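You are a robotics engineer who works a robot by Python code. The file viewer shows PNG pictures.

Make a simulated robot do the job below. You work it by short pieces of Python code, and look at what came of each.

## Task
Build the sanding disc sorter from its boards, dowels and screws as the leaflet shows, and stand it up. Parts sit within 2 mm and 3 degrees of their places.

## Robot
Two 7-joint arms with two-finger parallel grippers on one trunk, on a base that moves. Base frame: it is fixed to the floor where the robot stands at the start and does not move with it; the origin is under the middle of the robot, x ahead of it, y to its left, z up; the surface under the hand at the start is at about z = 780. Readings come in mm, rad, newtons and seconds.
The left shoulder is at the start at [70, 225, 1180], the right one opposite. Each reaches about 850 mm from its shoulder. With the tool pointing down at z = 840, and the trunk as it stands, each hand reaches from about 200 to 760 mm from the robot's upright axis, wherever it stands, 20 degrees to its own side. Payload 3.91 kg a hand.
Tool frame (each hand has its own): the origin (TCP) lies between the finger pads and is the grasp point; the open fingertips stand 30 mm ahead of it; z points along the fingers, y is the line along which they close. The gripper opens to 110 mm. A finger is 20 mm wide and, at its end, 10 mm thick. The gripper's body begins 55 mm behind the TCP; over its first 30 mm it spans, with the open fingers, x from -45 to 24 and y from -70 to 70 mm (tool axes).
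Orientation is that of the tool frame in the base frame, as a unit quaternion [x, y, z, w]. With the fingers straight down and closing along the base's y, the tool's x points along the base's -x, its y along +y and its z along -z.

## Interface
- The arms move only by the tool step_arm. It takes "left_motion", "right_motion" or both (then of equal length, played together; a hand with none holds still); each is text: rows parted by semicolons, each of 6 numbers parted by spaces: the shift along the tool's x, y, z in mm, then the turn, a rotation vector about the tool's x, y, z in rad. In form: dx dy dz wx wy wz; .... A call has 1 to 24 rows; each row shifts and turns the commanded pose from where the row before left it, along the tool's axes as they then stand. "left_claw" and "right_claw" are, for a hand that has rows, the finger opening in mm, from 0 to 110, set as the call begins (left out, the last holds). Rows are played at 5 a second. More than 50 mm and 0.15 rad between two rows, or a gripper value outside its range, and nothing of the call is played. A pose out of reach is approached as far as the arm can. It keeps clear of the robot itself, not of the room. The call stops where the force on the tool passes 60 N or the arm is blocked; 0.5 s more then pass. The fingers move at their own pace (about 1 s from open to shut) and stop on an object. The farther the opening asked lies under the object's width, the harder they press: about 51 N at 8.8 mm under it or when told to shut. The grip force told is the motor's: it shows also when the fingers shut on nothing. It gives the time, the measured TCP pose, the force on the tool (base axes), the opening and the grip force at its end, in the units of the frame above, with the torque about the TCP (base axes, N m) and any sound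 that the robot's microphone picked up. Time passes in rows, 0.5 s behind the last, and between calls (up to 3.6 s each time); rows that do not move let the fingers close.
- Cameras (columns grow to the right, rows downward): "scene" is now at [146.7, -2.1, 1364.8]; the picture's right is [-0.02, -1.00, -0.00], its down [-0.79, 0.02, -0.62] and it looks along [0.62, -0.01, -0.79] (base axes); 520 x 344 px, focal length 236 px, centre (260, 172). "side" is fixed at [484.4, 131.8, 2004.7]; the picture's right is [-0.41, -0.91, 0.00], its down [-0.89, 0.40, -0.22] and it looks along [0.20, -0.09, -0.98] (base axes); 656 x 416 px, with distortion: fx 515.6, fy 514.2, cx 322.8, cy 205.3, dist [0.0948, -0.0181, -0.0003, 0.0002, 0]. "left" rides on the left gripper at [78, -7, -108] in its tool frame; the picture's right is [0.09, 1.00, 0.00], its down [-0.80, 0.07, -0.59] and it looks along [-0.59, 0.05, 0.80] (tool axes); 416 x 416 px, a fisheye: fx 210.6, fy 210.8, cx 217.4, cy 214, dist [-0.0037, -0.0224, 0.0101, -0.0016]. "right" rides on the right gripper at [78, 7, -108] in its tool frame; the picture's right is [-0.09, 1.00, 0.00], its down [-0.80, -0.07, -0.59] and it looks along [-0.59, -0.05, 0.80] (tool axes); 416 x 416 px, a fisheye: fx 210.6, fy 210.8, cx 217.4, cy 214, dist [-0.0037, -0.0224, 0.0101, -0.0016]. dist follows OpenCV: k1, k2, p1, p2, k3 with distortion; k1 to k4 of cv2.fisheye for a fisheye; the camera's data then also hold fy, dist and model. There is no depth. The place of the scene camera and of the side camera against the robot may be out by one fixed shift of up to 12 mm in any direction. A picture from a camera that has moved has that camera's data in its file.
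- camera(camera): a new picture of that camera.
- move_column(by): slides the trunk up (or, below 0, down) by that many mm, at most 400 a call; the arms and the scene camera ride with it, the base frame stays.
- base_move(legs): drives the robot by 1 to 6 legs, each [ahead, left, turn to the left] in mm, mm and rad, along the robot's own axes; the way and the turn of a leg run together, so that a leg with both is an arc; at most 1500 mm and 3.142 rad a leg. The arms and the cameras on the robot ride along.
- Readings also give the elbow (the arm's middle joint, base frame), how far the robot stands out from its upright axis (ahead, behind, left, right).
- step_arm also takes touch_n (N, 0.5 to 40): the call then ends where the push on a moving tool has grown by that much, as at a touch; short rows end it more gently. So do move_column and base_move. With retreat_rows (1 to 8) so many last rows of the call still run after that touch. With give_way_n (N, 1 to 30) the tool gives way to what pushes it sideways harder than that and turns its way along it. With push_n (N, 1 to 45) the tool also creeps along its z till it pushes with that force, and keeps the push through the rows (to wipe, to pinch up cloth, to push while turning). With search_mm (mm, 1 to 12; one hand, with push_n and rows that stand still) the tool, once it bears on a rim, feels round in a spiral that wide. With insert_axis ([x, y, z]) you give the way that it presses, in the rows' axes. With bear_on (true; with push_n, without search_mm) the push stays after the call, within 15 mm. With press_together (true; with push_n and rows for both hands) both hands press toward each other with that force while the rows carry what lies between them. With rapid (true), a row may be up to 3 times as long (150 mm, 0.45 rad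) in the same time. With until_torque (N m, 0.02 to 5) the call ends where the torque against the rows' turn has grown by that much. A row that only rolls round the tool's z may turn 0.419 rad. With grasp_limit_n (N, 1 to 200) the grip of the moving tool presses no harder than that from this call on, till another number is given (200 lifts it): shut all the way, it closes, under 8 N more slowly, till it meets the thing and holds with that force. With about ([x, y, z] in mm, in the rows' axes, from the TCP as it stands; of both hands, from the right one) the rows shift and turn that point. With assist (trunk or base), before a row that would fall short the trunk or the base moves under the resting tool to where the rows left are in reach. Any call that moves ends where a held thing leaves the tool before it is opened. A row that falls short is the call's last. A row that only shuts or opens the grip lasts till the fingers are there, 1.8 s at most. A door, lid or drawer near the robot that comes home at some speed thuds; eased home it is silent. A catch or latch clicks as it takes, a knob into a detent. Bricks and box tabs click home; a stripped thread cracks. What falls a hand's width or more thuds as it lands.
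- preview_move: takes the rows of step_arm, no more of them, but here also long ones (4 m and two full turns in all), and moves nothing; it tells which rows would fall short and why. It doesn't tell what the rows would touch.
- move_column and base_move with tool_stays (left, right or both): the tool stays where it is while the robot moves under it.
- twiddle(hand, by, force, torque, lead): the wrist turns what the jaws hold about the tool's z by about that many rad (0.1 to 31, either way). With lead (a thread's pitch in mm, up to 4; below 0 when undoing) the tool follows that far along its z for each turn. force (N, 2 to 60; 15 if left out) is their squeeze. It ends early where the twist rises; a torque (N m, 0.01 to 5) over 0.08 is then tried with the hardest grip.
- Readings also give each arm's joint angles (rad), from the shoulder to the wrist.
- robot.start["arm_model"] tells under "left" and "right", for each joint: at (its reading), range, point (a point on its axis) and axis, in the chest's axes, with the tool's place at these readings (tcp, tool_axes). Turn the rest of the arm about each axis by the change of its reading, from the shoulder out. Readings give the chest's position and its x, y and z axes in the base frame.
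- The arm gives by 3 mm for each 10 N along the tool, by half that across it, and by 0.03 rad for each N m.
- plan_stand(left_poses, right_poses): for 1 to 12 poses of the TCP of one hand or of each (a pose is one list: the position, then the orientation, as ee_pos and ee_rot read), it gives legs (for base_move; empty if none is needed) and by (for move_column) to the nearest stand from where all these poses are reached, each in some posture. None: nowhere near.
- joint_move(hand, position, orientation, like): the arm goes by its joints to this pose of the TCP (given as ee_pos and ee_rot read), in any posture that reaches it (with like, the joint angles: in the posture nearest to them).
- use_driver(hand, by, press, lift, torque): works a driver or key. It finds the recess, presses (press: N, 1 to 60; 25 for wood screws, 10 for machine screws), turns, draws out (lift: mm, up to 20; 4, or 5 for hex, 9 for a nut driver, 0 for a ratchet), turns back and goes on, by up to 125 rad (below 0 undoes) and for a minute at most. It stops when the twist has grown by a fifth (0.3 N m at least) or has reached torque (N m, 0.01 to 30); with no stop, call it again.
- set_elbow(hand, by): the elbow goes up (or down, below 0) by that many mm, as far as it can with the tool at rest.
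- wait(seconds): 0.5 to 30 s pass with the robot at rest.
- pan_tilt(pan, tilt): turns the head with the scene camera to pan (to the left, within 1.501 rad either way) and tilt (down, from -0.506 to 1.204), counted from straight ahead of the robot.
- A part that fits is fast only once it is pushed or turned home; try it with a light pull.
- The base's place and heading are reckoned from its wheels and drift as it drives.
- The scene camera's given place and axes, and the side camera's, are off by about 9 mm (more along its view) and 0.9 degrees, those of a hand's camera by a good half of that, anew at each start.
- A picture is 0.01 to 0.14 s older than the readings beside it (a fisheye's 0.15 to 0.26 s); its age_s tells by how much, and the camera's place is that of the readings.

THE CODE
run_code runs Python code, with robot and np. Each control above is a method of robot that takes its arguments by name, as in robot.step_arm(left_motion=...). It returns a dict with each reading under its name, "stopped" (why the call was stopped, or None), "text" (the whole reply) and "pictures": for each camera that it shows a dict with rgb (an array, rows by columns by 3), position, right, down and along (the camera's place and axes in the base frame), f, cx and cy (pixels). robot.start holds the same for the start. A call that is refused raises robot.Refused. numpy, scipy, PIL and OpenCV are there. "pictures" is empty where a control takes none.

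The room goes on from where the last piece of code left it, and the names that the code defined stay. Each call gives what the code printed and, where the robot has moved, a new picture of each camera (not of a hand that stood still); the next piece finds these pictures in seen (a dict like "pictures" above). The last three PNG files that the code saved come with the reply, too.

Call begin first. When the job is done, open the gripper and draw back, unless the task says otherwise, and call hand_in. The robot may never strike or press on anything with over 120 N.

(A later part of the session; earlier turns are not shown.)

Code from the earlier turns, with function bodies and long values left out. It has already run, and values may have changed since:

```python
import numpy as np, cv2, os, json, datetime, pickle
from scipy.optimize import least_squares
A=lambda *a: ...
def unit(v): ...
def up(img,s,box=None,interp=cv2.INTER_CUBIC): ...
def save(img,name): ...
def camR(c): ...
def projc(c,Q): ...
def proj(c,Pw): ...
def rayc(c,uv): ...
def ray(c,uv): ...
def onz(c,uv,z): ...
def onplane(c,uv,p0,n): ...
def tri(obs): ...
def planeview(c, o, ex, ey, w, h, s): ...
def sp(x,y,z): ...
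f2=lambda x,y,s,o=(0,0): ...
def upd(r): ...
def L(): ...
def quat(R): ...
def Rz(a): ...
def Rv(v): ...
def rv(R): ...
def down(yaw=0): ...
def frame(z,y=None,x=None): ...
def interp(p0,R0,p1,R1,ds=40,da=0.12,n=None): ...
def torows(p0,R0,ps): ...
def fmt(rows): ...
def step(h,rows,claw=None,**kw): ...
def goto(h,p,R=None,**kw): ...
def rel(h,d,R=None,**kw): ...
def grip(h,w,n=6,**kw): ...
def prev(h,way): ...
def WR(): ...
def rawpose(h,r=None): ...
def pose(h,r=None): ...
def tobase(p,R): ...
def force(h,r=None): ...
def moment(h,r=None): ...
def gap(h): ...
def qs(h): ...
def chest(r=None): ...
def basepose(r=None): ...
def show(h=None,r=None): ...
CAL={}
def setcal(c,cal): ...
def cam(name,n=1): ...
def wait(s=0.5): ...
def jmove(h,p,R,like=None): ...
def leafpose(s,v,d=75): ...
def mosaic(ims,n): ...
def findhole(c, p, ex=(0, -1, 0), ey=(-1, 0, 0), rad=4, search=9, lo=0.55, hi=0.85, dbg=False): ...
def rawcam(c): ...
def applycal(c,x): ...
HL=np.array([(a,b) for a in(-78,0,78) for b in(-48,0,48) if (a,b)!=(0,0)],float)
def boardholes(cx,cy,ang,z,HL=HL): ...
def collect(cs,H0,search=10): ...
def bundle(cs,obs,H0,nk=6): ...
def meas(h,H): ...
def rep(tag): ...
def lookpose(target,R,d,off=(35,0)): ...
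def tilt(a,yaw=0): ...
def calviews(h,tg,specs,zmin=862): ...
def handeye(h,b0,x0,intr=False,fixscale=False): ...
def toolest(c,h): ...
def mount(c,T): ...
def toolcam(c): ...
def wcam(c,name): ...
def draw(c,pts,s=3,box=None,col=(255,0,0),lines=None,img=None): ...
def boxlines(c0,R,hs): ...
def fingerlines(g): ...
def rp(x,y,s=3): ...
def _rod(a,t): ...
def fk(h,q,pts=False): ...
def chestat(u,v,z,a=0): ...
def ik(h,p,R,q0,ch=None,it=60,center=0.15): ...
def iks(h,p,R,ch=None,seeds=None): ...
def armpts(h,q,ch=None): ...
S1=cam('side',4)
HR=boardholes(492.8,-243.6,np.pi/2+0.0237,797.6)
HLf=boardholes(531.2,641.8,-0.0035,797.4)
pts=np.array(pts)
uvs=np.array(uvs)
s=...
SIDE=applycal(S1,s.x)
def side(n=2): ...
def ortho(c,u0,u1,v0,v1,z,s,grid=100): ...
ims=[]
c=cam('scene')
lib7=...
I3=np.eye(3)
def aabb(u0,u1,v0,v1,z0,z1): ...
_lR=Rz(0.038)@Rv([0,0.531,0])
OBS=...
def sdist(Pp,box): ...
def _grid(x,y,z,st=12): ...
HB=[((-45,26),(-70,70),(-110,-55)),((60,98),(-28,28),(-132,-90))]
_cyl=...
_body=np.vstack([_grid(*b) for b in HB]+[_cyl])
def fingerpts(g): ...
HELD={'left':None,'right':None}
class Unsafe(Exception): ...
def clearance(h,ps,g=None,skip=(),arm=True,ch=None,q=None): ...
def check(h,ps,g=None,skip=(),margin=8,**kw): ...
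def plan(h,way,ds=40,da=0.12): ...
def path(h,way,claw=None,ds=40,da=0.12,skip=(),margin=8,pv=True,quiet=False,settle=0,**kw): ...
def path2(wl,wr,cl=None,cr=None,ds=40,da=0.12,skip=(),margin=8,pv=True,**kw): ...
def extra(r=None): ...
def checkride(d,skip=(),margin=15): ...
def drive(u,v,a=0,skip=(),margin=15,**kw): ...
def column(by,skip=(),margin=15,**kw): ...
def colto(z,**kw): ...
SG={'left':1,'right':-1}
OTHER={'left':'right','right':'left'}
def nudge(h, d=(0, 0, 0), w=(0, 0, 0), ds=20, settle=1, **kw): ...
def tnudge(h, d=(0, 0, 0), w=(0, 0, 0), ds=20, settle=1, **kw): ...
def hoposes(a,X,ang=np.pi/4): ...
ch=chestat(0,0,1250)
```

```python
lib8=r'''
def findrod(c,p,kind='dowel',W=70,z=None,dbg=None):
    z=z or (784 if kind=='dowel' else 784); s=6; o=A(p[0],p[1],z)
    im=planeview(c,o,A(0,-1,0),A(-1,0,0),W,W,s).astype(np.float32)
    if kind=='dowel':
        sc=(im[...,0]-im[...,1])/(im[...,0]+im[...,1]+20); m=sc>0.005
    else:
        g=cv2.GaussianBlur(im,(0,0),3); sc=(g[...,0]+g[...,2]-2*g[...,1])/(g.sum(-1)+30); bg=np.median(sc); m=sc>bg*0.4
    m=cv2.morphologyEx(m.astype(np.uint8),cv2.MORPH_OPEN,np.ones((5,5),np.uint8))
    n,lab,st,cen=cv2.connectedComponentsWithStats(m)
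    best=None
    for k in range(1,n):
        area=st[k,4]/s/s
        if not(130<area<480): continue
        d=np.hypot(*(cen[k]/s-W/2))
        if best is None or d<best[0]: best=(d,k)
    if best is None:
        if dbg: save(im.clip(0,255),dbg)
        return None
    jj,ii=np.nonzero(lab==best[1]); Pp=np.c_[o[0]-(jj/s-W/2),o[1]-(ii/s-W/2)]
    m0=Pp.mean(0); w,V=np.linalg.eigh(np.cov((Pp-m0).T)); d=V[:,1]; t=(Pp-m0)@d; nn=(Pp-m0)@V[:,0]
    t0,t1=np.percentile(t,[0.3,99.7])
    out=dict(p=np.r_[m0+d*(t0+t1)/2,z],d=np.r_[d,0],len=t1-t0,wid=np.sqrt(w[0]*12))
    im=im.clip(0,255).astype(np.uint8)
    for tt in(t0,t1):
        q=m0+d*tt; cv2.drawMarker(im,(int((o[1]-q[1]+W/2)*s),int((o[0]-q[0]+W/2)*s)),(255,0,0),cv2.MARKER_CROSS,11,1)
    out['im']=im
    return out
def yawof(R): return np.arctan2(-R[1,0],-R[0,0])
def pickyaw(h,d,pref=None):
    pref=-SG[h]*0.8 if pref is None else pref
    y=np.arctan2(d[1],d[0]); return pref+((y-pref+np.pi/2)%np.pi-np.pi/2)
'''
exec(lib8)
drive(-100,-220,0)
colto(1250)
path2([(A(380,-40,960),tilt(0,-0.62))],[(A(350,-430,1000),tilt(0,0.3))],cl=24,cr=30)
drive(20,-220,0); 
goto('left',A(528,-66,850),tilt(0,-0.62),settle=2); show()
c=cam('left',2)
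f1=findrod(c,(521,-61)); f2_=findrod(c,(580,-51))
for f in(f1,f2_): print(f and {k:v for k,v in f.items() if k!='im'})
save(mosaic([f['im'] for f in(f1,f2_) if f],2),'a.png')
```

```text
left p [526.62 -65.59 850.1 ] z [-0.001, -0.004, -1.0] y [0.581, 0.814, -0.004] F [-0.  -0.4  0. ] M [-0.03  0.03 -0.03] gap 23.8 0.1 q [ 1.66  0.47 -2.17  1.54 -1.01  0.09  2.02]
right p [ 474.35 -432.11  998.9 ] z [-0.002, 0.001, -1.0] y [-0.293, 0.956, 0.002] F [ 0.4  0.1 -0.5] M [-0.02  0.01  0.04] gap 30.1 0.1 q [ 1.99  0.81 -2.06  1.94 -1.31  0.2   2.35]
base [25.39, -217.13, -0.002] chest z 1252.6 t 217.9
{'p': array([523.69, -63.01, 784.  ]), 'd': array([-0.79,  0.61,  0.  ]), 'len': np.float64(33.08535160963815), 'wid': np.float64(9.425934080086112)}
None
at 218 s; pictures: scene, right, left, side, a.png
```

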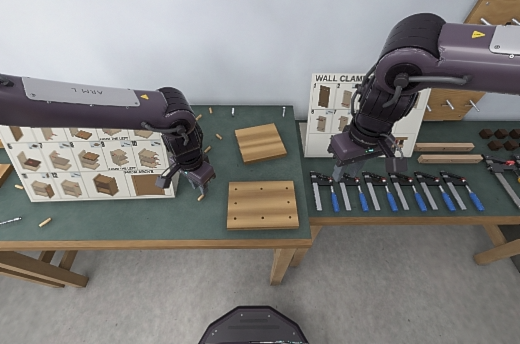

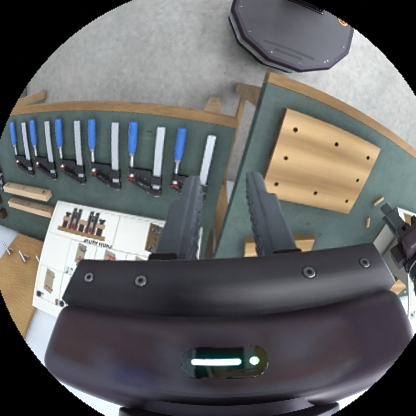

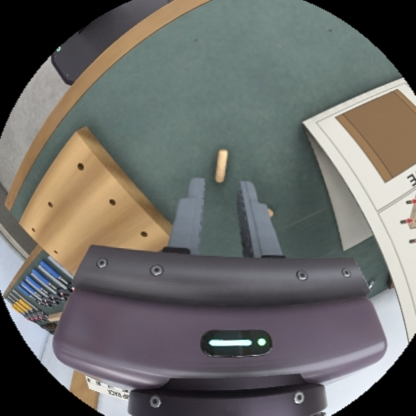

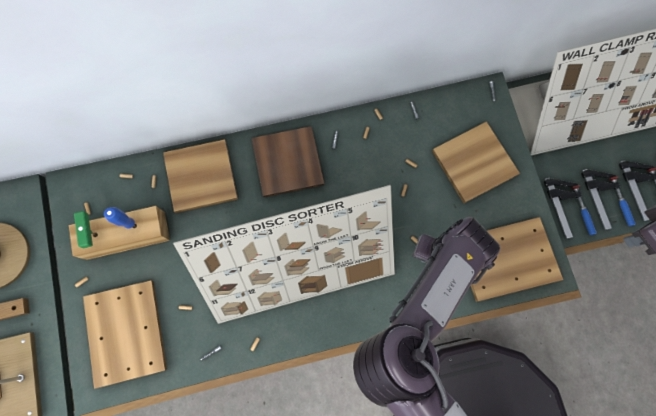

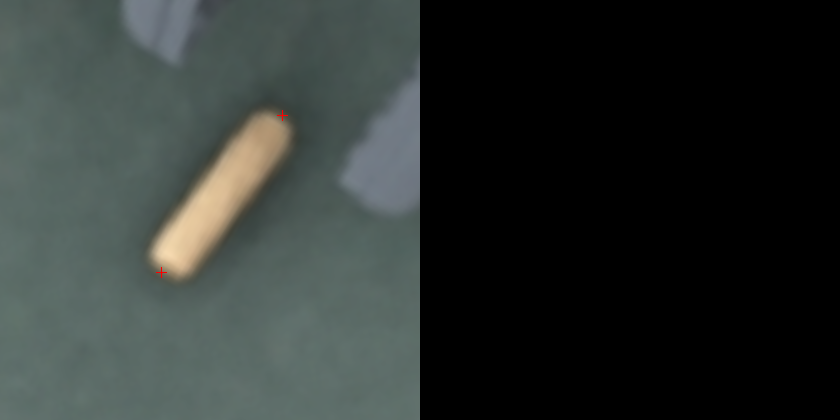

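```python
lib9=r'''
def relto(h,T,way,ds=20,da=0.1,settle=1,skip=None,margin=3,**kw):
    # rows from the pose T (as seen by the camera) to the wanted poses
    p,R=T; ps=[]
    for q,Q in way:
        q=p if q is None else A(q); Q=R if Q is None else Q
        ps+=interp(p,R,q,Q,ds,da); p,R=q,Q
    if skip is not None: check(h,ps[::max(1,len(ps)//8)]+[ps[-1]],None,skip,margin)
    r=step(h,torows(T[0],T[1],ps)+[np.zeros(6)]*settle,**kw)
    if r['stopped'] and 'touch_n' not in kw: print('STOPPED',r['stopped'][:150]); extra(r)
    return r
def touch(h,d,n=3,ds=3,**kw):
    r=nudge(h,d,ds=ds,settle=0,touch_n=n,**kw); return bool(r['stopped'])
def pickrod(h,p,yaw,off=-14,kind='dowel',tl=0.0,z=784,hover=True,op=22):
    R=tilt(tl,yaw)
    if hover: goto(h,A(p[0],p[1],z+26)+A(0,0,42)-tilt(0,yaw)[:,0]*5-R[:,2]*30+A(0,0,-30),R,claw=op,settle=2)
    c=cam(h,2); f=findrod(c,p,kind,W=70 if kind=='dowel' else 90,z=z,dbg='dbg.png')
    if f is None: raise Unsafe('rod not found')
    y=pickyaw(h,f['d'],yaw); R=tilt(tl,y); xh=tilt(0,y)[:,0]
    print('rod at',f['p'],'yaw',round(y,2),'len',round(f['len'],1),'wid',round(f['wid'],1))
    tip=f['p']-xh*off; tip[2]=z-4+10*abs(np.sin(tl))
    tcp=tip-R[:,2]*30
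    relto(h,c['T'],[(tcp+A(0,0,22),R),(tcp+A(0,0,6),R)],skip=('fing-table',))
    ok=touch(h,(0,0,-10),2.5,ds=2); zt=pose(h)[0][2]
    print('touch',ok,round(zt-tcp[2],1))
    if not ok or zt-tcp[2]>3: 
        nudge(h,(0,0,30)); raise Unsafe('touch height off')
    nudge(h,(0,0,0.6),settle=0); grip(h,0,n=6); g=gap(h)
    nudge(h,(0,0,40),ds=15)
    print('gap',g,gap(h),L()[h+'_finger_force'])
    return f
'''
exec(lib9)
f=pickrod('left',(523.7,-63),-0.65,hover=False); show('left')
c=toolcam(cam('left',2)); 
save(draw(c,[A(1,0,26.6),A(-29,0,26.6)],6,(160,140,290,270),lines=fingerlines(gap('left'))),'a.png')
```

```text
rod at [523.73 -63.05 784.  ] yaw -0.66 len 33.2 wid 9.4
touch True -0.6
gap 6.4 6.4 50.8
left p [512.29 -55.1  849.6 ] z [0.0, 0.0, -1.0] y [0.612, 0.791, 0.0] F [-0.2  0.2  0.9] M [ 0.   -0.02 -0.02] gap 6.4 50.8 q [ 1.66  0.53 -2.16  1.6  -1.02  0.06  1.98]
at 224 s; pictures: scene, left, side, a.png
```

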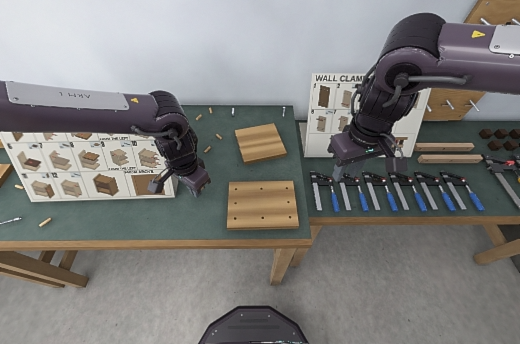

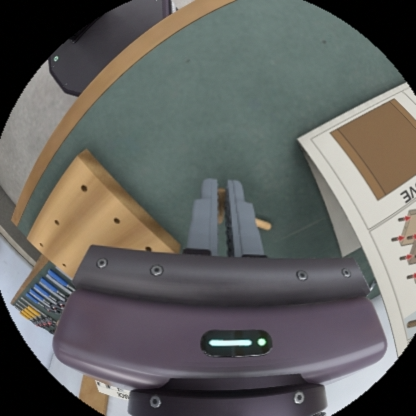

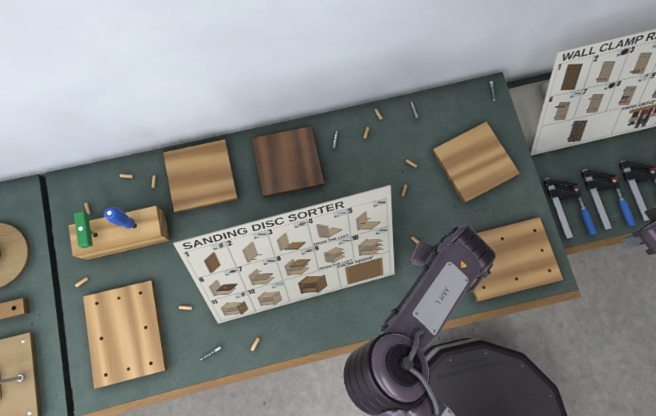

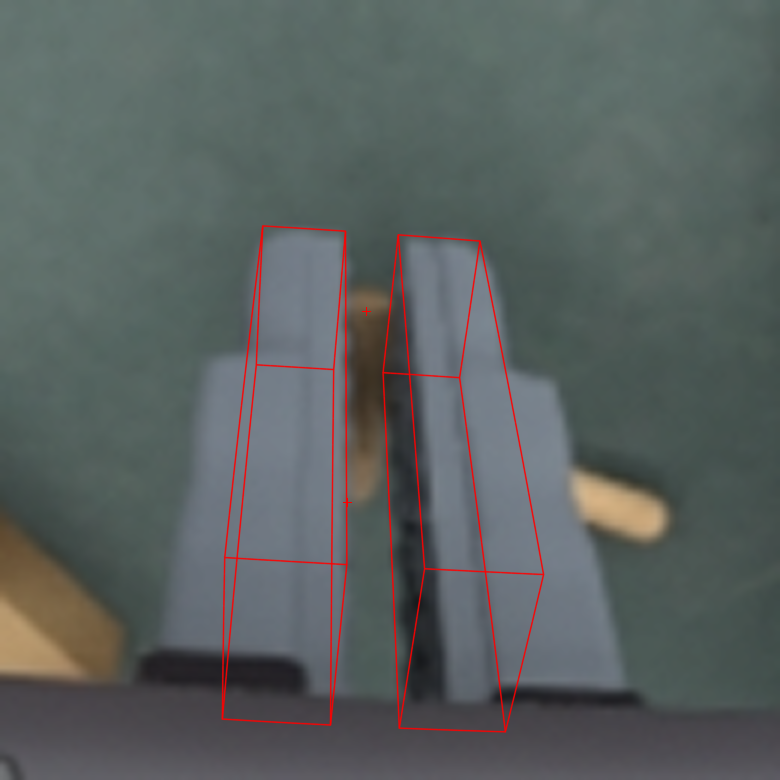

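```python
def hoposes(a,ang=np.pi/4):
    s=SG[a]; zA=A(0,-s*np.sin(ang),-np.cos(ang)); xA=A(0,s*np.cos(ang),-np.sin(ang))
    RA=frame(zA,x=xA); RB=frame(xA,x=A(-1,0,0))
    return RA,RB
RA,RB=hoposes('left'); X=A(490,-215,930)
pA=X-RA[:,2]*26.6; pB=X-RB[:,2]*(15+30+40)
goto('left',A(495,-120,950),tilt(0,-1.2))
path2([(pA,RA)],[(pB,RB)],cr=30); wait(); show()
cl,cr=cam('left',2),cam('right',2)
TA=cl['T']; dow=[TA[0]+TA[1]@A(x,0,26.6) for x in(1,-29)]
def handlines(T,g):
    ls=fingerlines(g)
    for (x,y,z) in HB: ls+=boxlines(A(np.mean(x),np.mean(y),np.mean(z)),I3,(np.ptp(x)/2,np.ptp(y)/2,np.ptp(z)/2))
    return [(T[0]+T[1]@a,T[0]+T[1]@b) for a,b in ls]
save(draw(cr,dow,4,(110,60,416,280),lines=handlines(TA,6.4)),'a.png')
save(up(cam('scene',2)['rgb'],4,(110,60,420,280)),'b.png')
```

```text
left p [ 488.41 -194.98  949.8 ] z [0.005, -0.71, -0.704] y [1.0, 0.004, 0.004] F [-0.3 -0.5  0. ] M [-0.03  0.01 -0.01] gap 6.4 50.8 q [ 1.62  0.78 -2.02  1.84 -0.45  0.3   1.13]
right p [ 487.24 -275.46  988.9 ] z [-0.003, 0.704, -0.71] y [-0.001, 0.71, 0.704] F [ 0.1 -0.3  0.1] M [-0.    0.01  0.01] gap 30.1 0.1 q [ 1.57  0.91 -1.81  1.9  -0.68  0.35  2.63]
base [25.39, -217.13, -0.002] chest z 1255.7 t 228.4
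at 228 s; pictures: scene, right, left, side, a.png, b.png
```

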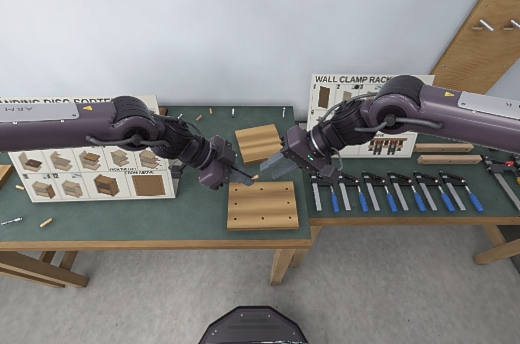

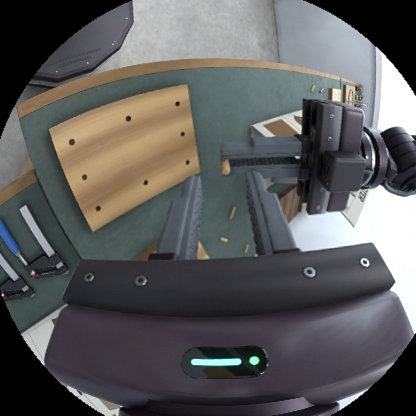

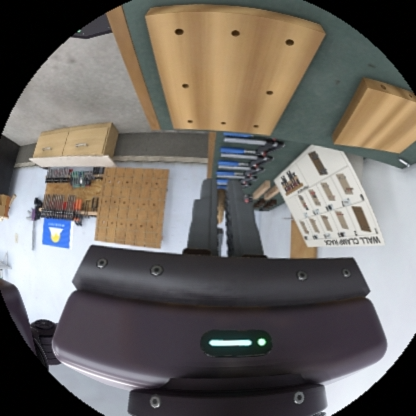

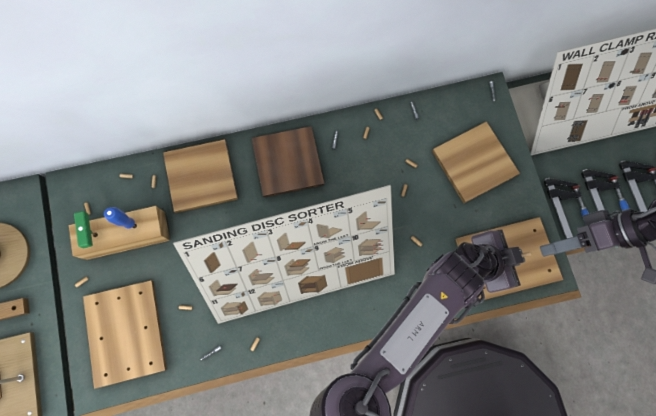

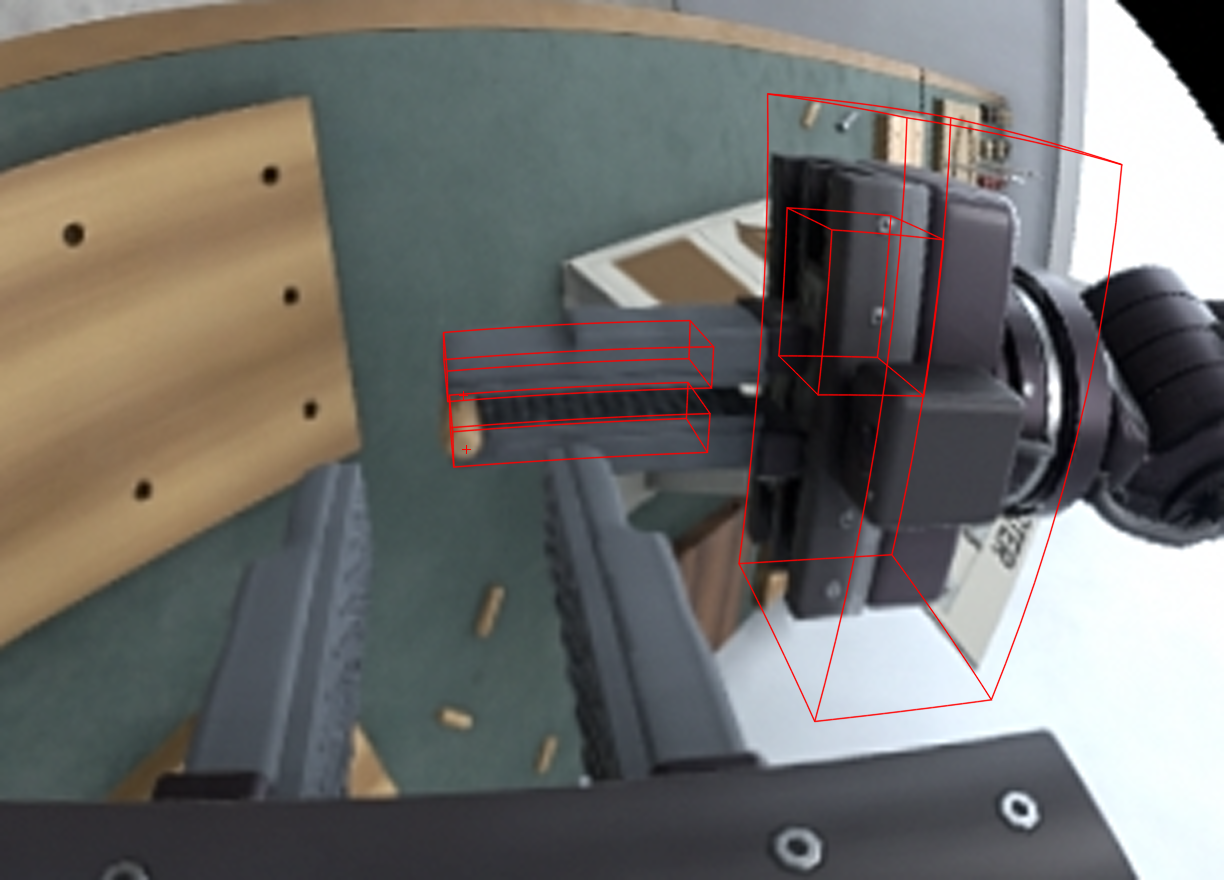

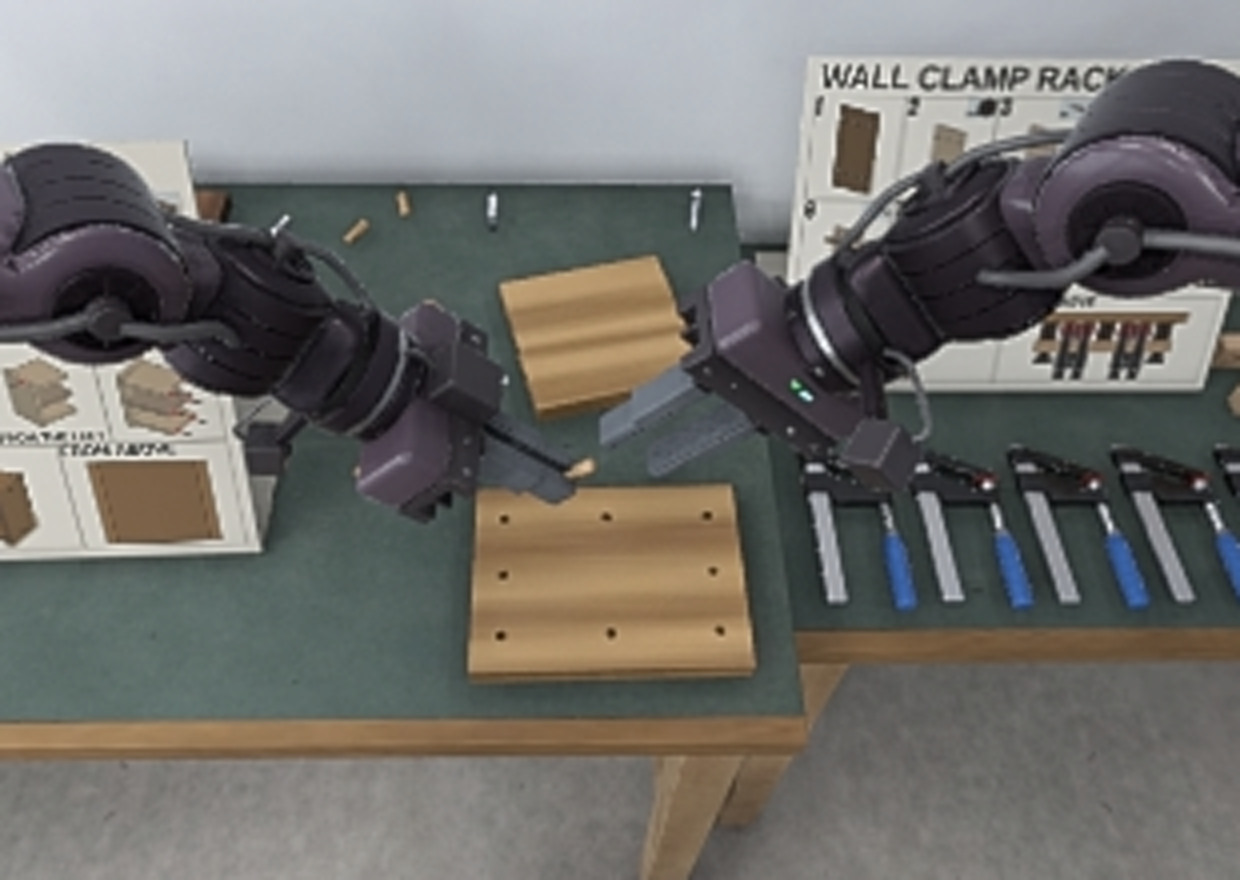

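```python
lib10=r'''
def hoposes(a,ang=np.pi/4):
    s=SG[a]; zA=A(0,-s*np.sin(ang),-np.cos(ang)); xA=A(0,s*np.cos(ang),-np.sin(ang))
    RA=frame(zA,x=xA); RB=frame(xA,x=A(-1,0,0))
    return RA,RB
def takeover(a,tipx=-15,zrod=26.6,fB=None):
    b=OTHER[a]; s=SG[a]
    ca,cb=cam(a),cam(b); pA,RA=ca['T']; RB=frame(RA[:,0],x=-s*RA[:,1])
    pB=pA+RA@A(tipx-30,0,zrod)
    relto(b,cb['T'],[(pB-RB[:,2]*22,RB),(pB,RB)],ds=12,settle=2)
    cb=cam(b); e=cb['T'][1].T@(pB-cb['T'][0]); ew=rv(cb['T'][1].T@RB)
    if np.abs(e).max()>1.2 or np.abs(ew).max()>0.006: tnudge(b,e*0.7,ew*0.7)
    F0=force(b); grip(b,0,n=7)
    print('takeover err',e,'gapB',gap(b),'F',force(b)-F0,force(a))
    if gap(b)<3: raise Unsafe('nothing in the second hand')
    grip(a,26,n=4)
    upd(robot.step_arm(**{a+'_motion':fmt([[0,0,-20,0,0,0]]*2+[[0]*6]),b+'_motion':fmt([[0,0,-10,0,0,0]]*2+[[0]*6])}))
    print('gapB',gap(b))
'''
exec(lib10)
takeover('left'); show()
cl,cr=cam('left',2),cam('right',2); TB=cr['T']
def rodlines(T,z0,z1,r=4,x=0,y=0):
    ls=[((x+dx,y+dy,z0),(x+dx,y+dy,z1)) for dx,dy in((0,r),(0,-r))]
    a=np.linspace(0,2*np.pi,13); ls+=[((x+r*np.cos(a[i]),y+r*np.sin(a[i]),z1),(x+r*np.cos(a[i+1]),y+r*np.sin(a[i+1]),z1)) for i in range(12)]
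    return [(T[0]+T[1]@A(p),T[0]+T[1]@A(q)) for p,q in ls]
save(draw(cr,None,8,(180,140,280,240),lines=rodlines(TB,16,46)),'a.png')
save(draw(cl,None,6,(160,130,290,270),lines=rodlines(TB,16,46)),'b.png')
```

```text
takeover err [-0.74 -1.38  0.52] gapB 6.0 F [ 0.08 -0.39 -0.9 ] [-0.49  0.41  0.9 ]
gapB 6.0
left p [ 488.66 -167.6   977.5 ] z [0.005, -0.706, -0.708] y [1.0, 0.005, 0.003] F [-0.5  0.8  0.1] M [ 0.   -0.02  0.05] gap 26.1 0.0 q [ 1.7   0.88 -2.01  1.9  -0.53  0.36  1.12]
right p [ 490.76 -258.34  976.1 ] z [-0.004, 0.704, -0.71] y [-0.007, 0.71, 0.704] F [-0.6 -0.2  0. ] M [-0.    0.01  0.02] gap 6.0 51.2 q [ 1.54  0.86 -1.8   1.87 -0.66  0.32  2.64]
base [25.39, -217.13, -0.002] chest z 1251.9 t 235.2
at 235 s; pictures: scene, right, left, side, a.png, b.png
```

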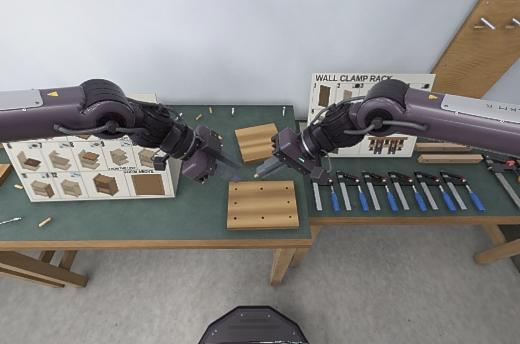

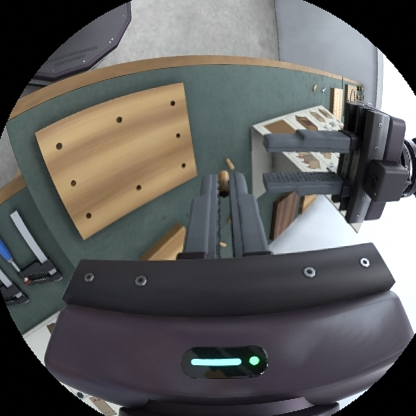

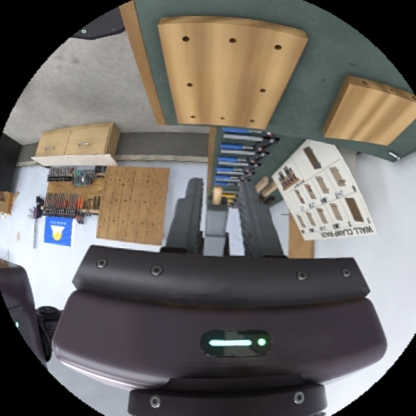

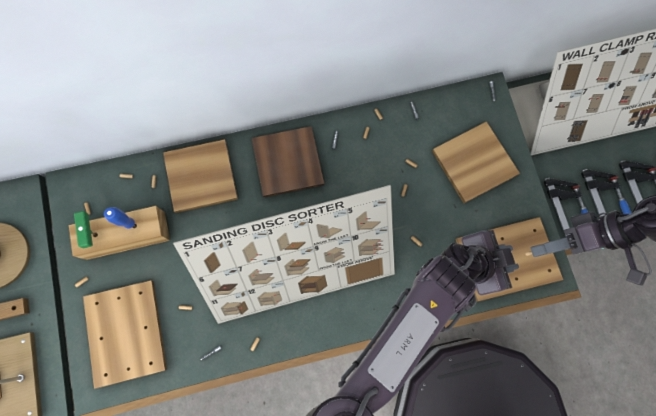

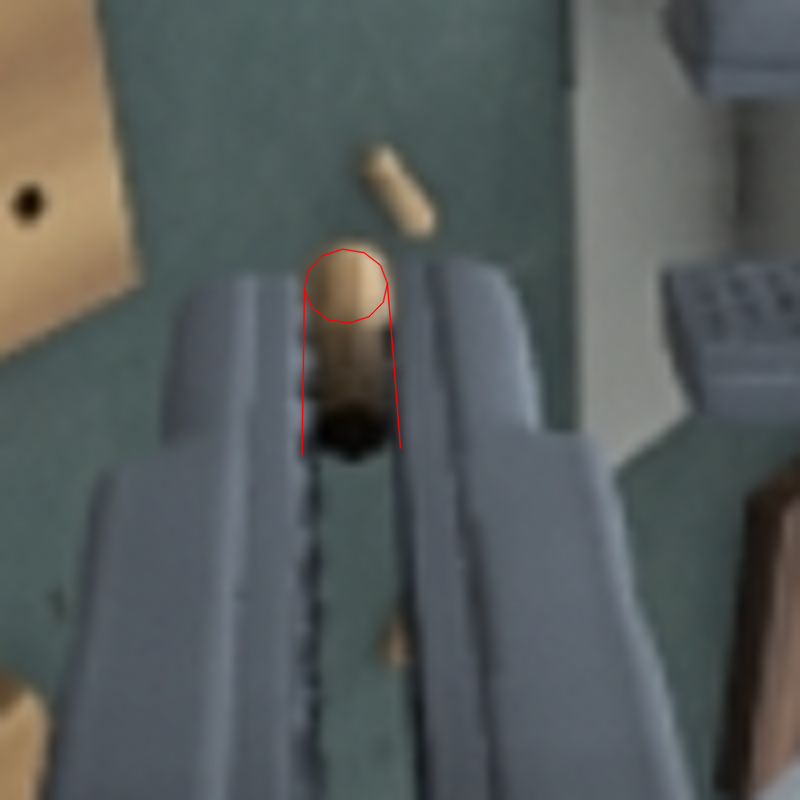

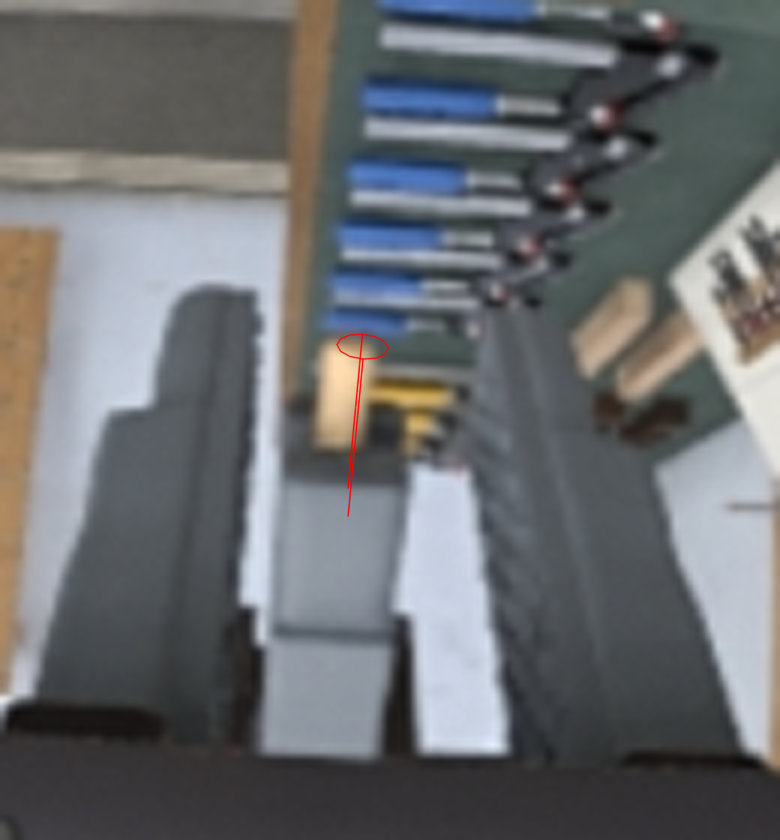

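```python
lib11=r'''
HL3=np.c_[HL,np.zeros(8)]   # 0-2: row -78, 3-4: middle, 5-7: row +78 ; within a row -48,0,48
def fitboard(c,B,idx=range(8),pts=None,search=7,rad=4,tiltsd=0.002,zsd=1.0,verbose=True,dark=False):
    # B=(origin on the face, axes with z = face normal); fits that pose to the holes seen
    pts=HL3 if pts is None else pts
    p0,R0=B
    for it in range(2):
        obs=[]
        for j in idx:
            q=p0+R0@pts[j]; uv=proj(c,q)
            if c['name'] in('left','right') and (uv[1]>245 or uv[1]<6 or np.hypot(uv[0]-217,uv[1]-214)>222): continue
            f=findhole(c,q,R0[:,0],R0[:,1],rad=rad,search=search if it==0 else 2.5)
            if f and f['rough']<0.07 and rad-1.1<f['r']<rad+1 and f['col'][0]>f['col'][2]*1.15: obs.append((j,f['uv']))
        if len(obs)<2: raise Unsafe('holes not found')
        J=[o[0] for o in obs]; UV=np.array([o[1] for o in obs])
        def res(x):
            R=B[1]@Rv(x[3:]); p=B[0]+B[1]@x[:3]
            return np.r_[((proj(c,p+pts[J]@R.T)-UV)/0.08).ravel(),x[2]/zsd,x[3:5]/tiltsd]
        s=least_squares(res,np.zeros(6),x_scale=[1,1,1,.01,.01,.01],loss='soft_l1',f_scale=2)
        p0=B[0]+B[1]@s.x[:3]; R0=B[1]@Rv(s.x[3:])
    e=s.fun[:-3]*0.08
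    if verbose: print('board',p0,'yaw',round(float(np.arctan2(R0[1,0],R0[0,0])),4),'normal',R0[:,2].round(4).tolist(),'holes',J,'px',e.std().round(2))
    return p0,R0
'''
exec(lib11)
BA=(A(492.8,-243.6,797.6),Rz(np.pi/2+0.0237))
hole=lambda B,j: B[0]+B[1]@HL3[j]
print([hole(BA,j) for j in range(8)])
RI=tilt(0,np.pi/2+0.02)
path2([(A(440,-20,1000),tilt(0,-0.6))],[(A(520,-215,930),tilt(0,1.0))],cl=24)
goto('right',hole(BA,5)+A(0,0,46+15),RI,settle=2); show('right')
c=cam('right',2); BA=fitboard(c,BA)
T=c['T']; print('hole in tool',T[1].T@(hole(BA,5)-T[0]))
save(draw(c,[hole(BA,j) for j in range(8)],3,(60,0,380,280),lines=rodlines(T,16,46)),'a.png')
```

```text
[array([ 542.63, -320.44,  797.6 ]), array([ 494.65, -321.58,  797.6 ]), array([ 446.66, -322.72,  797.6 ]), array([ 540.79, -242.46,  797.6 ]), array([ 444.81, -244.74,  797.6 ]), array([ 538.94, -164.48,  797.6 ]), array([ 490.95, -165.62,  797.6 ]), array([ 442.97, -166.76,  797.6 ])]
right p [ 538.06 -165.28  857.9 ] z [-0.002, 0.001, -1.0] y [-1.0, -0.023, 0.002] F [ 0.8 -0.5  0.6] M [-0.01 -0.02  0.01] gap 6.0 51.2 q [ 1.65 -0.16 -2.2   1.11 -1.01  0.34  1.32]
board [ 492.35 -247.3   796.86] yaw 1.5898 normal [-0.0008, -0.0014, 1.0] holes [3, 4, 6, 7] px 0.07
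hole in tool [ 3.49 -1.1  61.05]
at 240 s; pictures: scene, right, left, side, a.png
```

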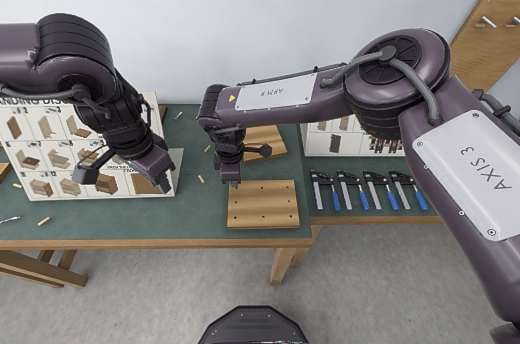

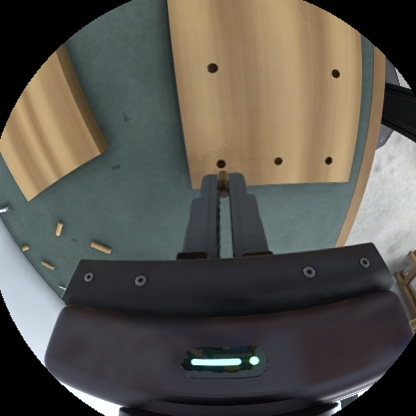

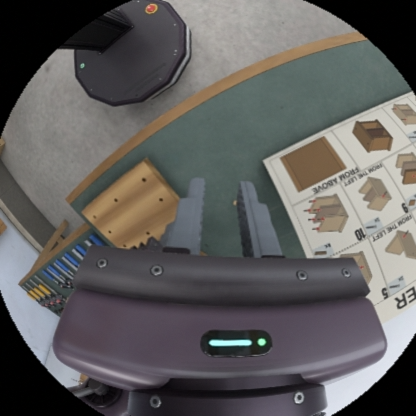

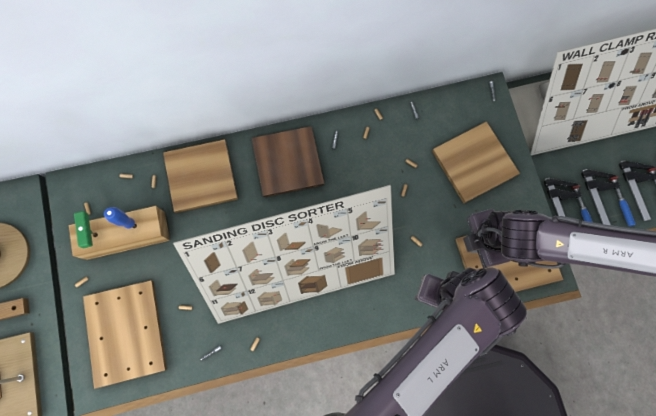

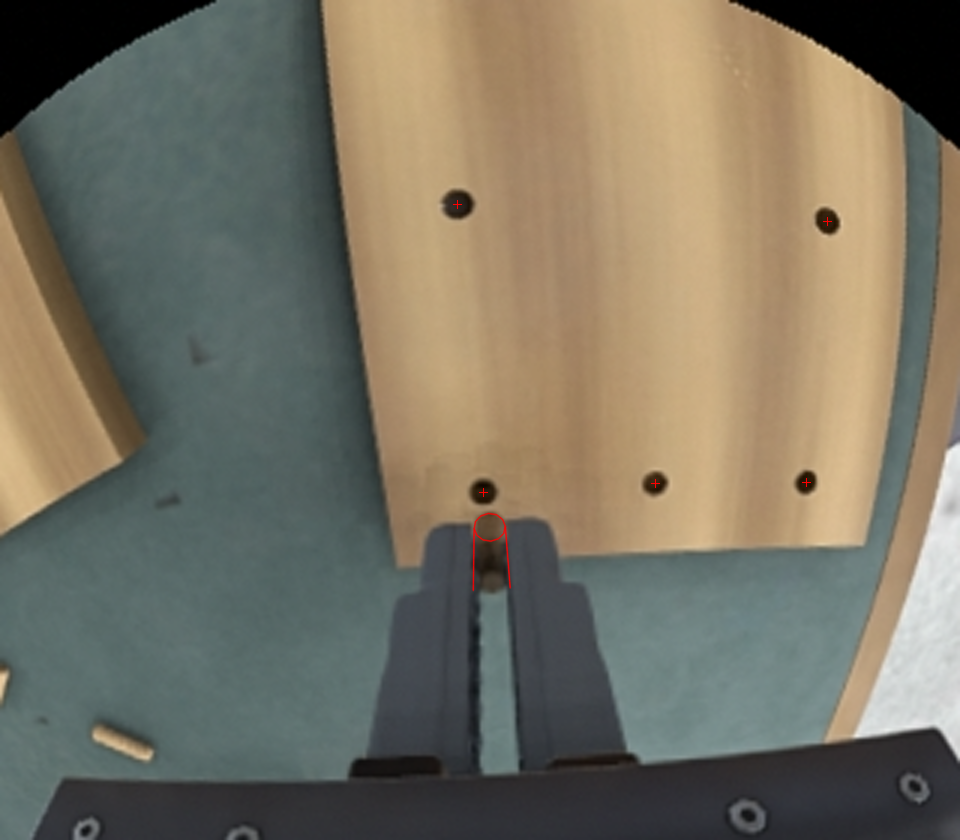

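```python
def holetool(h,B,j,**kw):
    c=cam(h,2); B=fitboard(c,B,**kw); T=c['T']; return B,T[1].T@(hole(B,j)-T[0]),T[1].T@B[1][:,2],c
tnudge('right',(3.0,-1.1,6),settle=2)
BA,e,n,c=holetool('right',BA,5); print(e,n)
tnudge('right',(e[0]-0.5,e[1],e[2]-50),settle=2)
BA,e,n,c=holetool('right',BA,5); print(e,n); z0=pose('right')[0][2]-(e[2]-46)
print('z at entry',z0)
r=tnudge('right',(0,0,17),ds=1.5,settle=0,touch_n=6); show('right'); print('depth',z0-pose('right')[0][2])
```

```text
board [ 493.77 -245.9   797.82] yaw 1.5915 normal [-0.0008, -0.0026, 1.0] holes [3, 4, 6, 7] px 0.02
[ 0.7  -1.53 53.97] [ 0.  0. -1.]
board [ 493.69 -247.15  798.16] yaw 1.5912 normal [-0.0009, -0.0021, 1.0] holes [3, 4, 6, 7] px 0.04
[ 0.71  1.8  50.75] [ 0.  0. -1.]
z at entry 844.1500310102684
right p [ 542.02 -166.23  840.1 ] z [-0.001, -0.002, -1.0] y [-1.0, -0.02, 0.001] F [ 0.3  0.5 -1. ] M [-0.03 -0.03 -0.03] gap 6.0 50.7 q [ 1.57 -0.15 -2.14  1.04 -1.07  0.27  1.24]
STOPPED stopped in row 9 (right hand): the force on the tool changed by as much as was asked; the commanded pose now lies on the row's line, as far along as the tool got
depth 4.050031010268526
at 245 s; pictures: scene, right, side
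```

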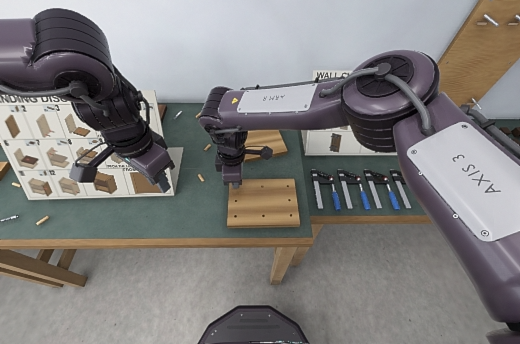

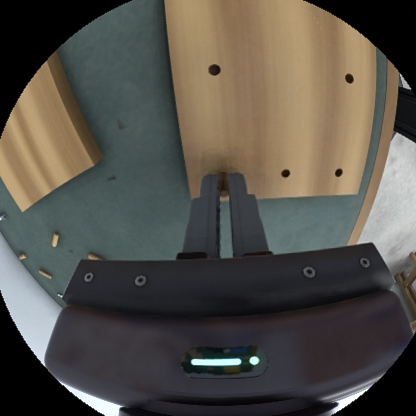

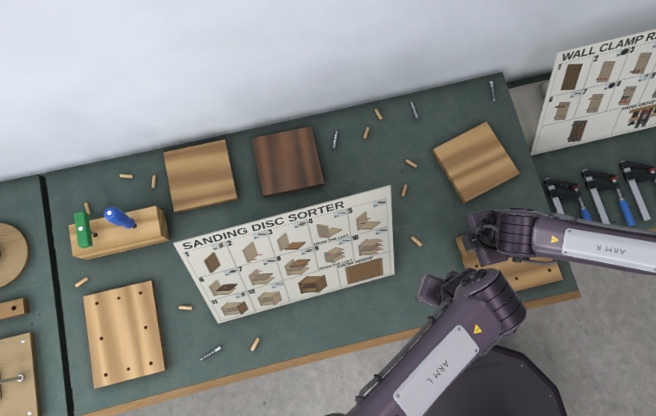

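```python
BA,e,n,c=holetool('right',BA,5); print(e,n)
for F in(15,30):
    r=step('right',[np.zeros(6)]*10,push_n=F); show('right'); extra()
    BA,e,n,c=holetool('right',BA,5); print(e,n)
```

```text
board [ 494.56 -246.16  797.59] yaw 1.5854 normal [-0.0017, -0.0021, 1.0] holes [3, 4, 6, 7] px 0.04
[ 1.17  0.24 42.23] [ 0.  0. -1.]
right p [ 540.33 -165.95  835.4 ] z [-0.001, -0.002, -1.0] y [-1.0, -0.02, 0.001] F [-0.1  1.5 13. ] M [-0.14  0.   -0.02] gap 6.0 51.1 q [ 1.56 -0.16 -2.14  1.02 -1.06  0.27  1.23]
board [ 493.52 -246.62  797.97] yaw 1.5858 normal [-0.0015, -0.002, 1.0] holes [3, 4, 6, 7] px 0.03
[ 1.99  0.25 37.16] [ 0.  0. -1.]
right p [ 541.9  -166.15  829.4 ] z [0.003, 0.0, -1.0] y [-1.0, -0.02, -0.003] F [-2.5 -1.8 28.7] M [-0.11  0.1   0.  ] gap 6.0 51.3 q [ 1.54 -0.17 -2.15  0.99 -1.05  0.27  1.22]
board [ 494.71 -246.71  797.98] yaw 1.5858 normal [-0.0017, -0.0015, 1.0] holes [3, 4, 6, 7] px 0.05
[ 2.08  0.28 31.32] [ 0. -0. -1.]
at 249 s; pictures: scene, right, side
```

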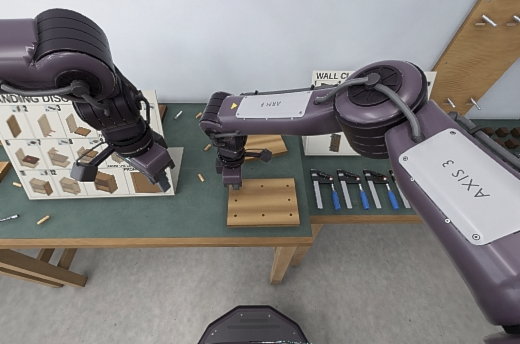

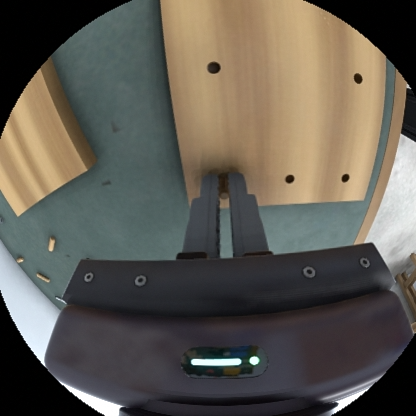

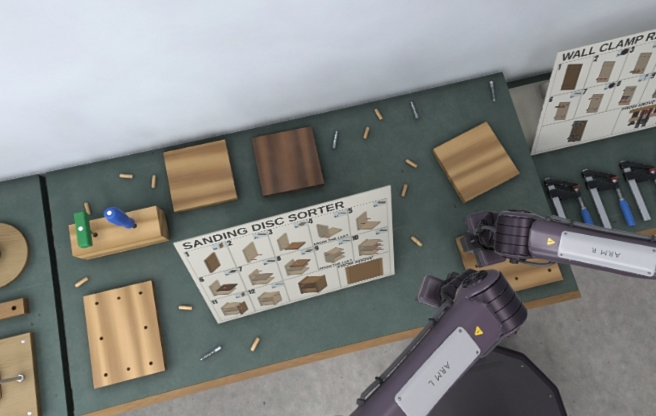

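```python
wait(0.5); show('right')
grip('right',22,n=4); tnudge('right',(0,0,-30),settle=2); show('right')
c=cam('right',2); BA=fitboard(c,BA); save(draw(c,[hole(BA,5),hole(BA,5)+A(0,0,15)],6,(160,110,290,240)),'a.png')
grip('right',0,n=5)
tnudge('right',(2,0,10))
r=tnudge('right',(0,0,16),ds=1.5,settle=0,touch_n=3); show('right')
BA,e,n,c=holetool('right',BA,5); print(e,n,'stands out',e[2]-30)
r=step('right',[np.zeros(6)]*10,push_n=40); show('right'); extra()
BA,e,n,c=holetool('right',BA,5); print(e,n,'stands out',e[2]-30)
tnudge('right',(0,0,-25),settle=2); show('right')
```

```text
right p [ 541.9  -166.15  829.3 ] z [0.003, 0.0, -1.0] y [-1.0, -0.02, -0.003] F [-4.  -2.4 28.3] M [-0.08  0.12  0.01] gap 6.0 50.4 q [ 1.54 -0.17 -2.15  0.99 -1.05  0.27  1.22]
right p [ 540.74 -166.48  844.6 ] z [-0.003, -0.0, -1.0] y [-1.0, -0.023, 0.003] F [-0.5 -0.8  0.5] M [ 0.01 -0.02 -0.02] gap 22.1 0.1 q [ 1.58 -0.14 -2.12  1.05 -1.09  0.27  1.23]
board [ 495.02 -246.15  796.81] yaw 1.5859 normal [-0.002, -0.0011, 1.0] holes [3, 4, 6, 7] px 0.03
right p [ 542.55 -166.83  846.8 ] z [-0.002, 0.004, -1.0] y [-1.0, -0.023, 0.002] F [1.3 0.1 2.7] M [ 0.04 -0.05  0.02] gap 0.1 38.6 q [ 1.56 -0.14 -2.12  1.04 -1.08  0.26  1.23]
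STOPPED stopped in row 3 (right hand): the force on the tool changed by as much as was asked; the commanded pose now lies on the row's line, as far along as the tool got
board [ 495.04 -246.12  798.55] yaw 1.5852 normal [-0.0025, -0.001, 1.0] holes [3, 4, 6, 7] px 0.05
[ 0.78  0.55 48.08] [-0.  0. -1.] stands out 18.083456073418297
right p [ 542.33 -167.29  846.4 ] z [0.003, 0.007, -1.0] y [-1.0, -0.021, -0.004] F [-2.9 -0.9 39.8] M [-0.03  0.12  0.06] gap 0.1 38.5 q [ 1.55 -0.15 -2.12  1.01 -1.07  0.27  1.21]
board [ 495.31 -245.93  798.63] yaw 1.5853 normal [-0.0018, -0.0005, 1.0] holes [3, 4, 6, 7] px 0.05
[ 0.28  0.28 47.42] [-0.01 -0.   -1.  ] stands out 17.415135308379305
right p [ 541.67 -167.52  853.8 ] z [-0.003, 0.005, -1.0] y [-1.0, -0.026, 0.003] F [-0.1 -0.  -0.3] M [ 0.02 -0.01 -0.05] gap 0.1 38.8 q [ 1.57 -0.13 -2.1   1.05 -1.1   0.26  1.22]
at 259 s; pictures: scene, right, side, a.png
```

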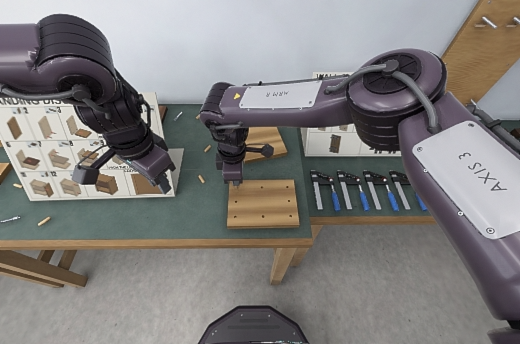

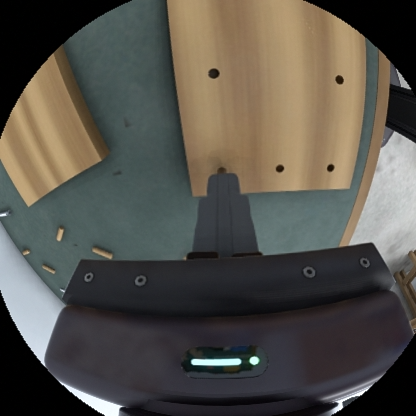

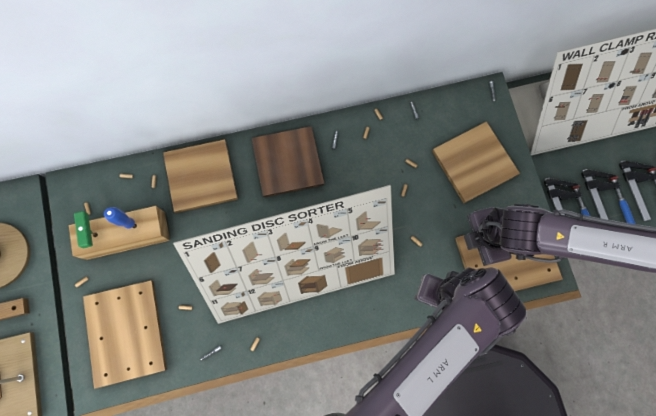

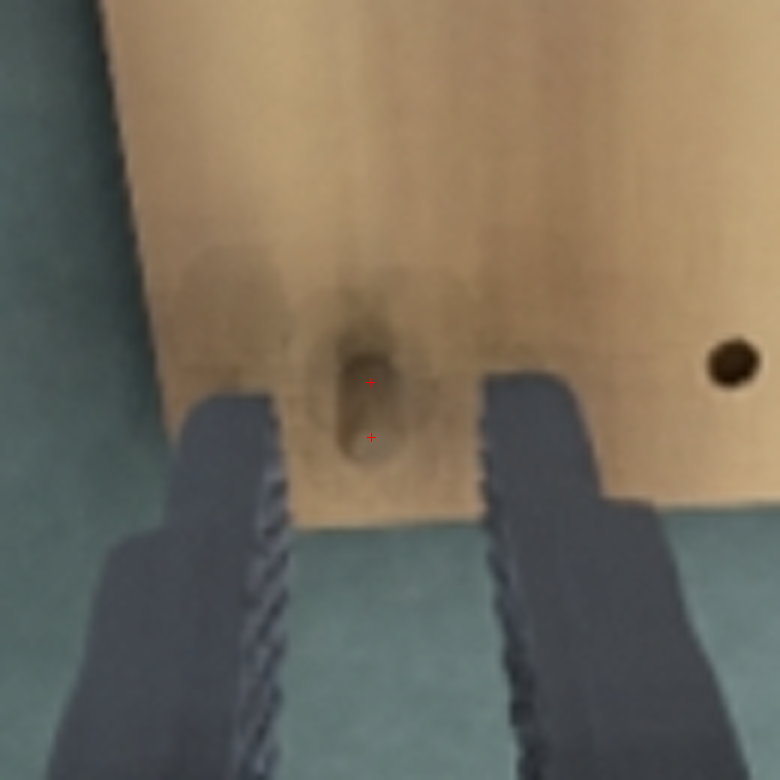

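```python
lib12=r'''
hole=lambda B,j: B[0]+B[1]@HL3[j]
def holetool(h,B,j,**kw):
    c=cam(h,2); B=fitboard(c,B,**kw); T=c['T']; return B,T[1].T@(hole(B,j)-T[0]),T[1].T@B[1][:,2],c
def meanF(h):
    wait(0.5); return force(h)
def relieve(h,axis=None,keep=1.5):
    # takes a standing push back
    for i in range(5):
        ax=pose(h)[1][:,2] if axis is None else A(axis)
        F=-force(h)@ax
        if F<keep+1.2: break
        nudge(h,-ax*(F-keep)*0.33,settle=2)
    return force(h)
def placerod(h,p,yaw,tl=0.0,off=0,zup=850,via=()):
    R=tilt(tl,yaw); tip=A(p[0],p[1],780+10*abs(np.sin(tl)))-tilt(0,yaw)[:,0]*off; tcp=tip-R[:,2]*30
    path(h,list(via)+[(A(tcp[0],tcp[1],zup),R)]); goto(h,tcp+A(0,0,7),R,skip=('fing-table',),ds=15,settle=1)
    ok=touch(h,(0,0,-12),2.5,ds=2); nudge(h,(0,0,0.5),settle=0)
    grip(h,max(gap(h)+14,20),n=5); nudge(h,(0,0,40),ds=15); print('placed',ok,pose(h)[0])
'''
exec(lib12)
rel('right',(0,0,50))
goto('left',A(330,120,1000),tilt(0,-0.6))
goto('right',A(570,-70,900),tilt(0,0.61),claw=22)
f=pickrod('right',(582,-53),0.61,off=0); save(f['im'],'a.png')
placerod('right',(480,-70),np.pi/2)
goto('right',A(500,-330,960),tilt(0,0.6),claw=30); show()
```

```text
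Traceback (most recent call last):
  File "code32", line 24, in <module>
    goto('left',A(330,120,1000),tilt(0,-0.6))
    ~~~~^^^^^^^^^^^^^^^^^^^^^^^^^^^^^^^^^^^^^
Unsafe: left hand would fall short: row 5 (row 5: joint 3, 5 at its end (1 is at the shoulder); short by 27.0 mm and 0.0 rad; another posture of the arm reaches the last pose; with assist the robot looks for a place from which the rows are in reach)
at 260 s; pictures: scene, right, side
```

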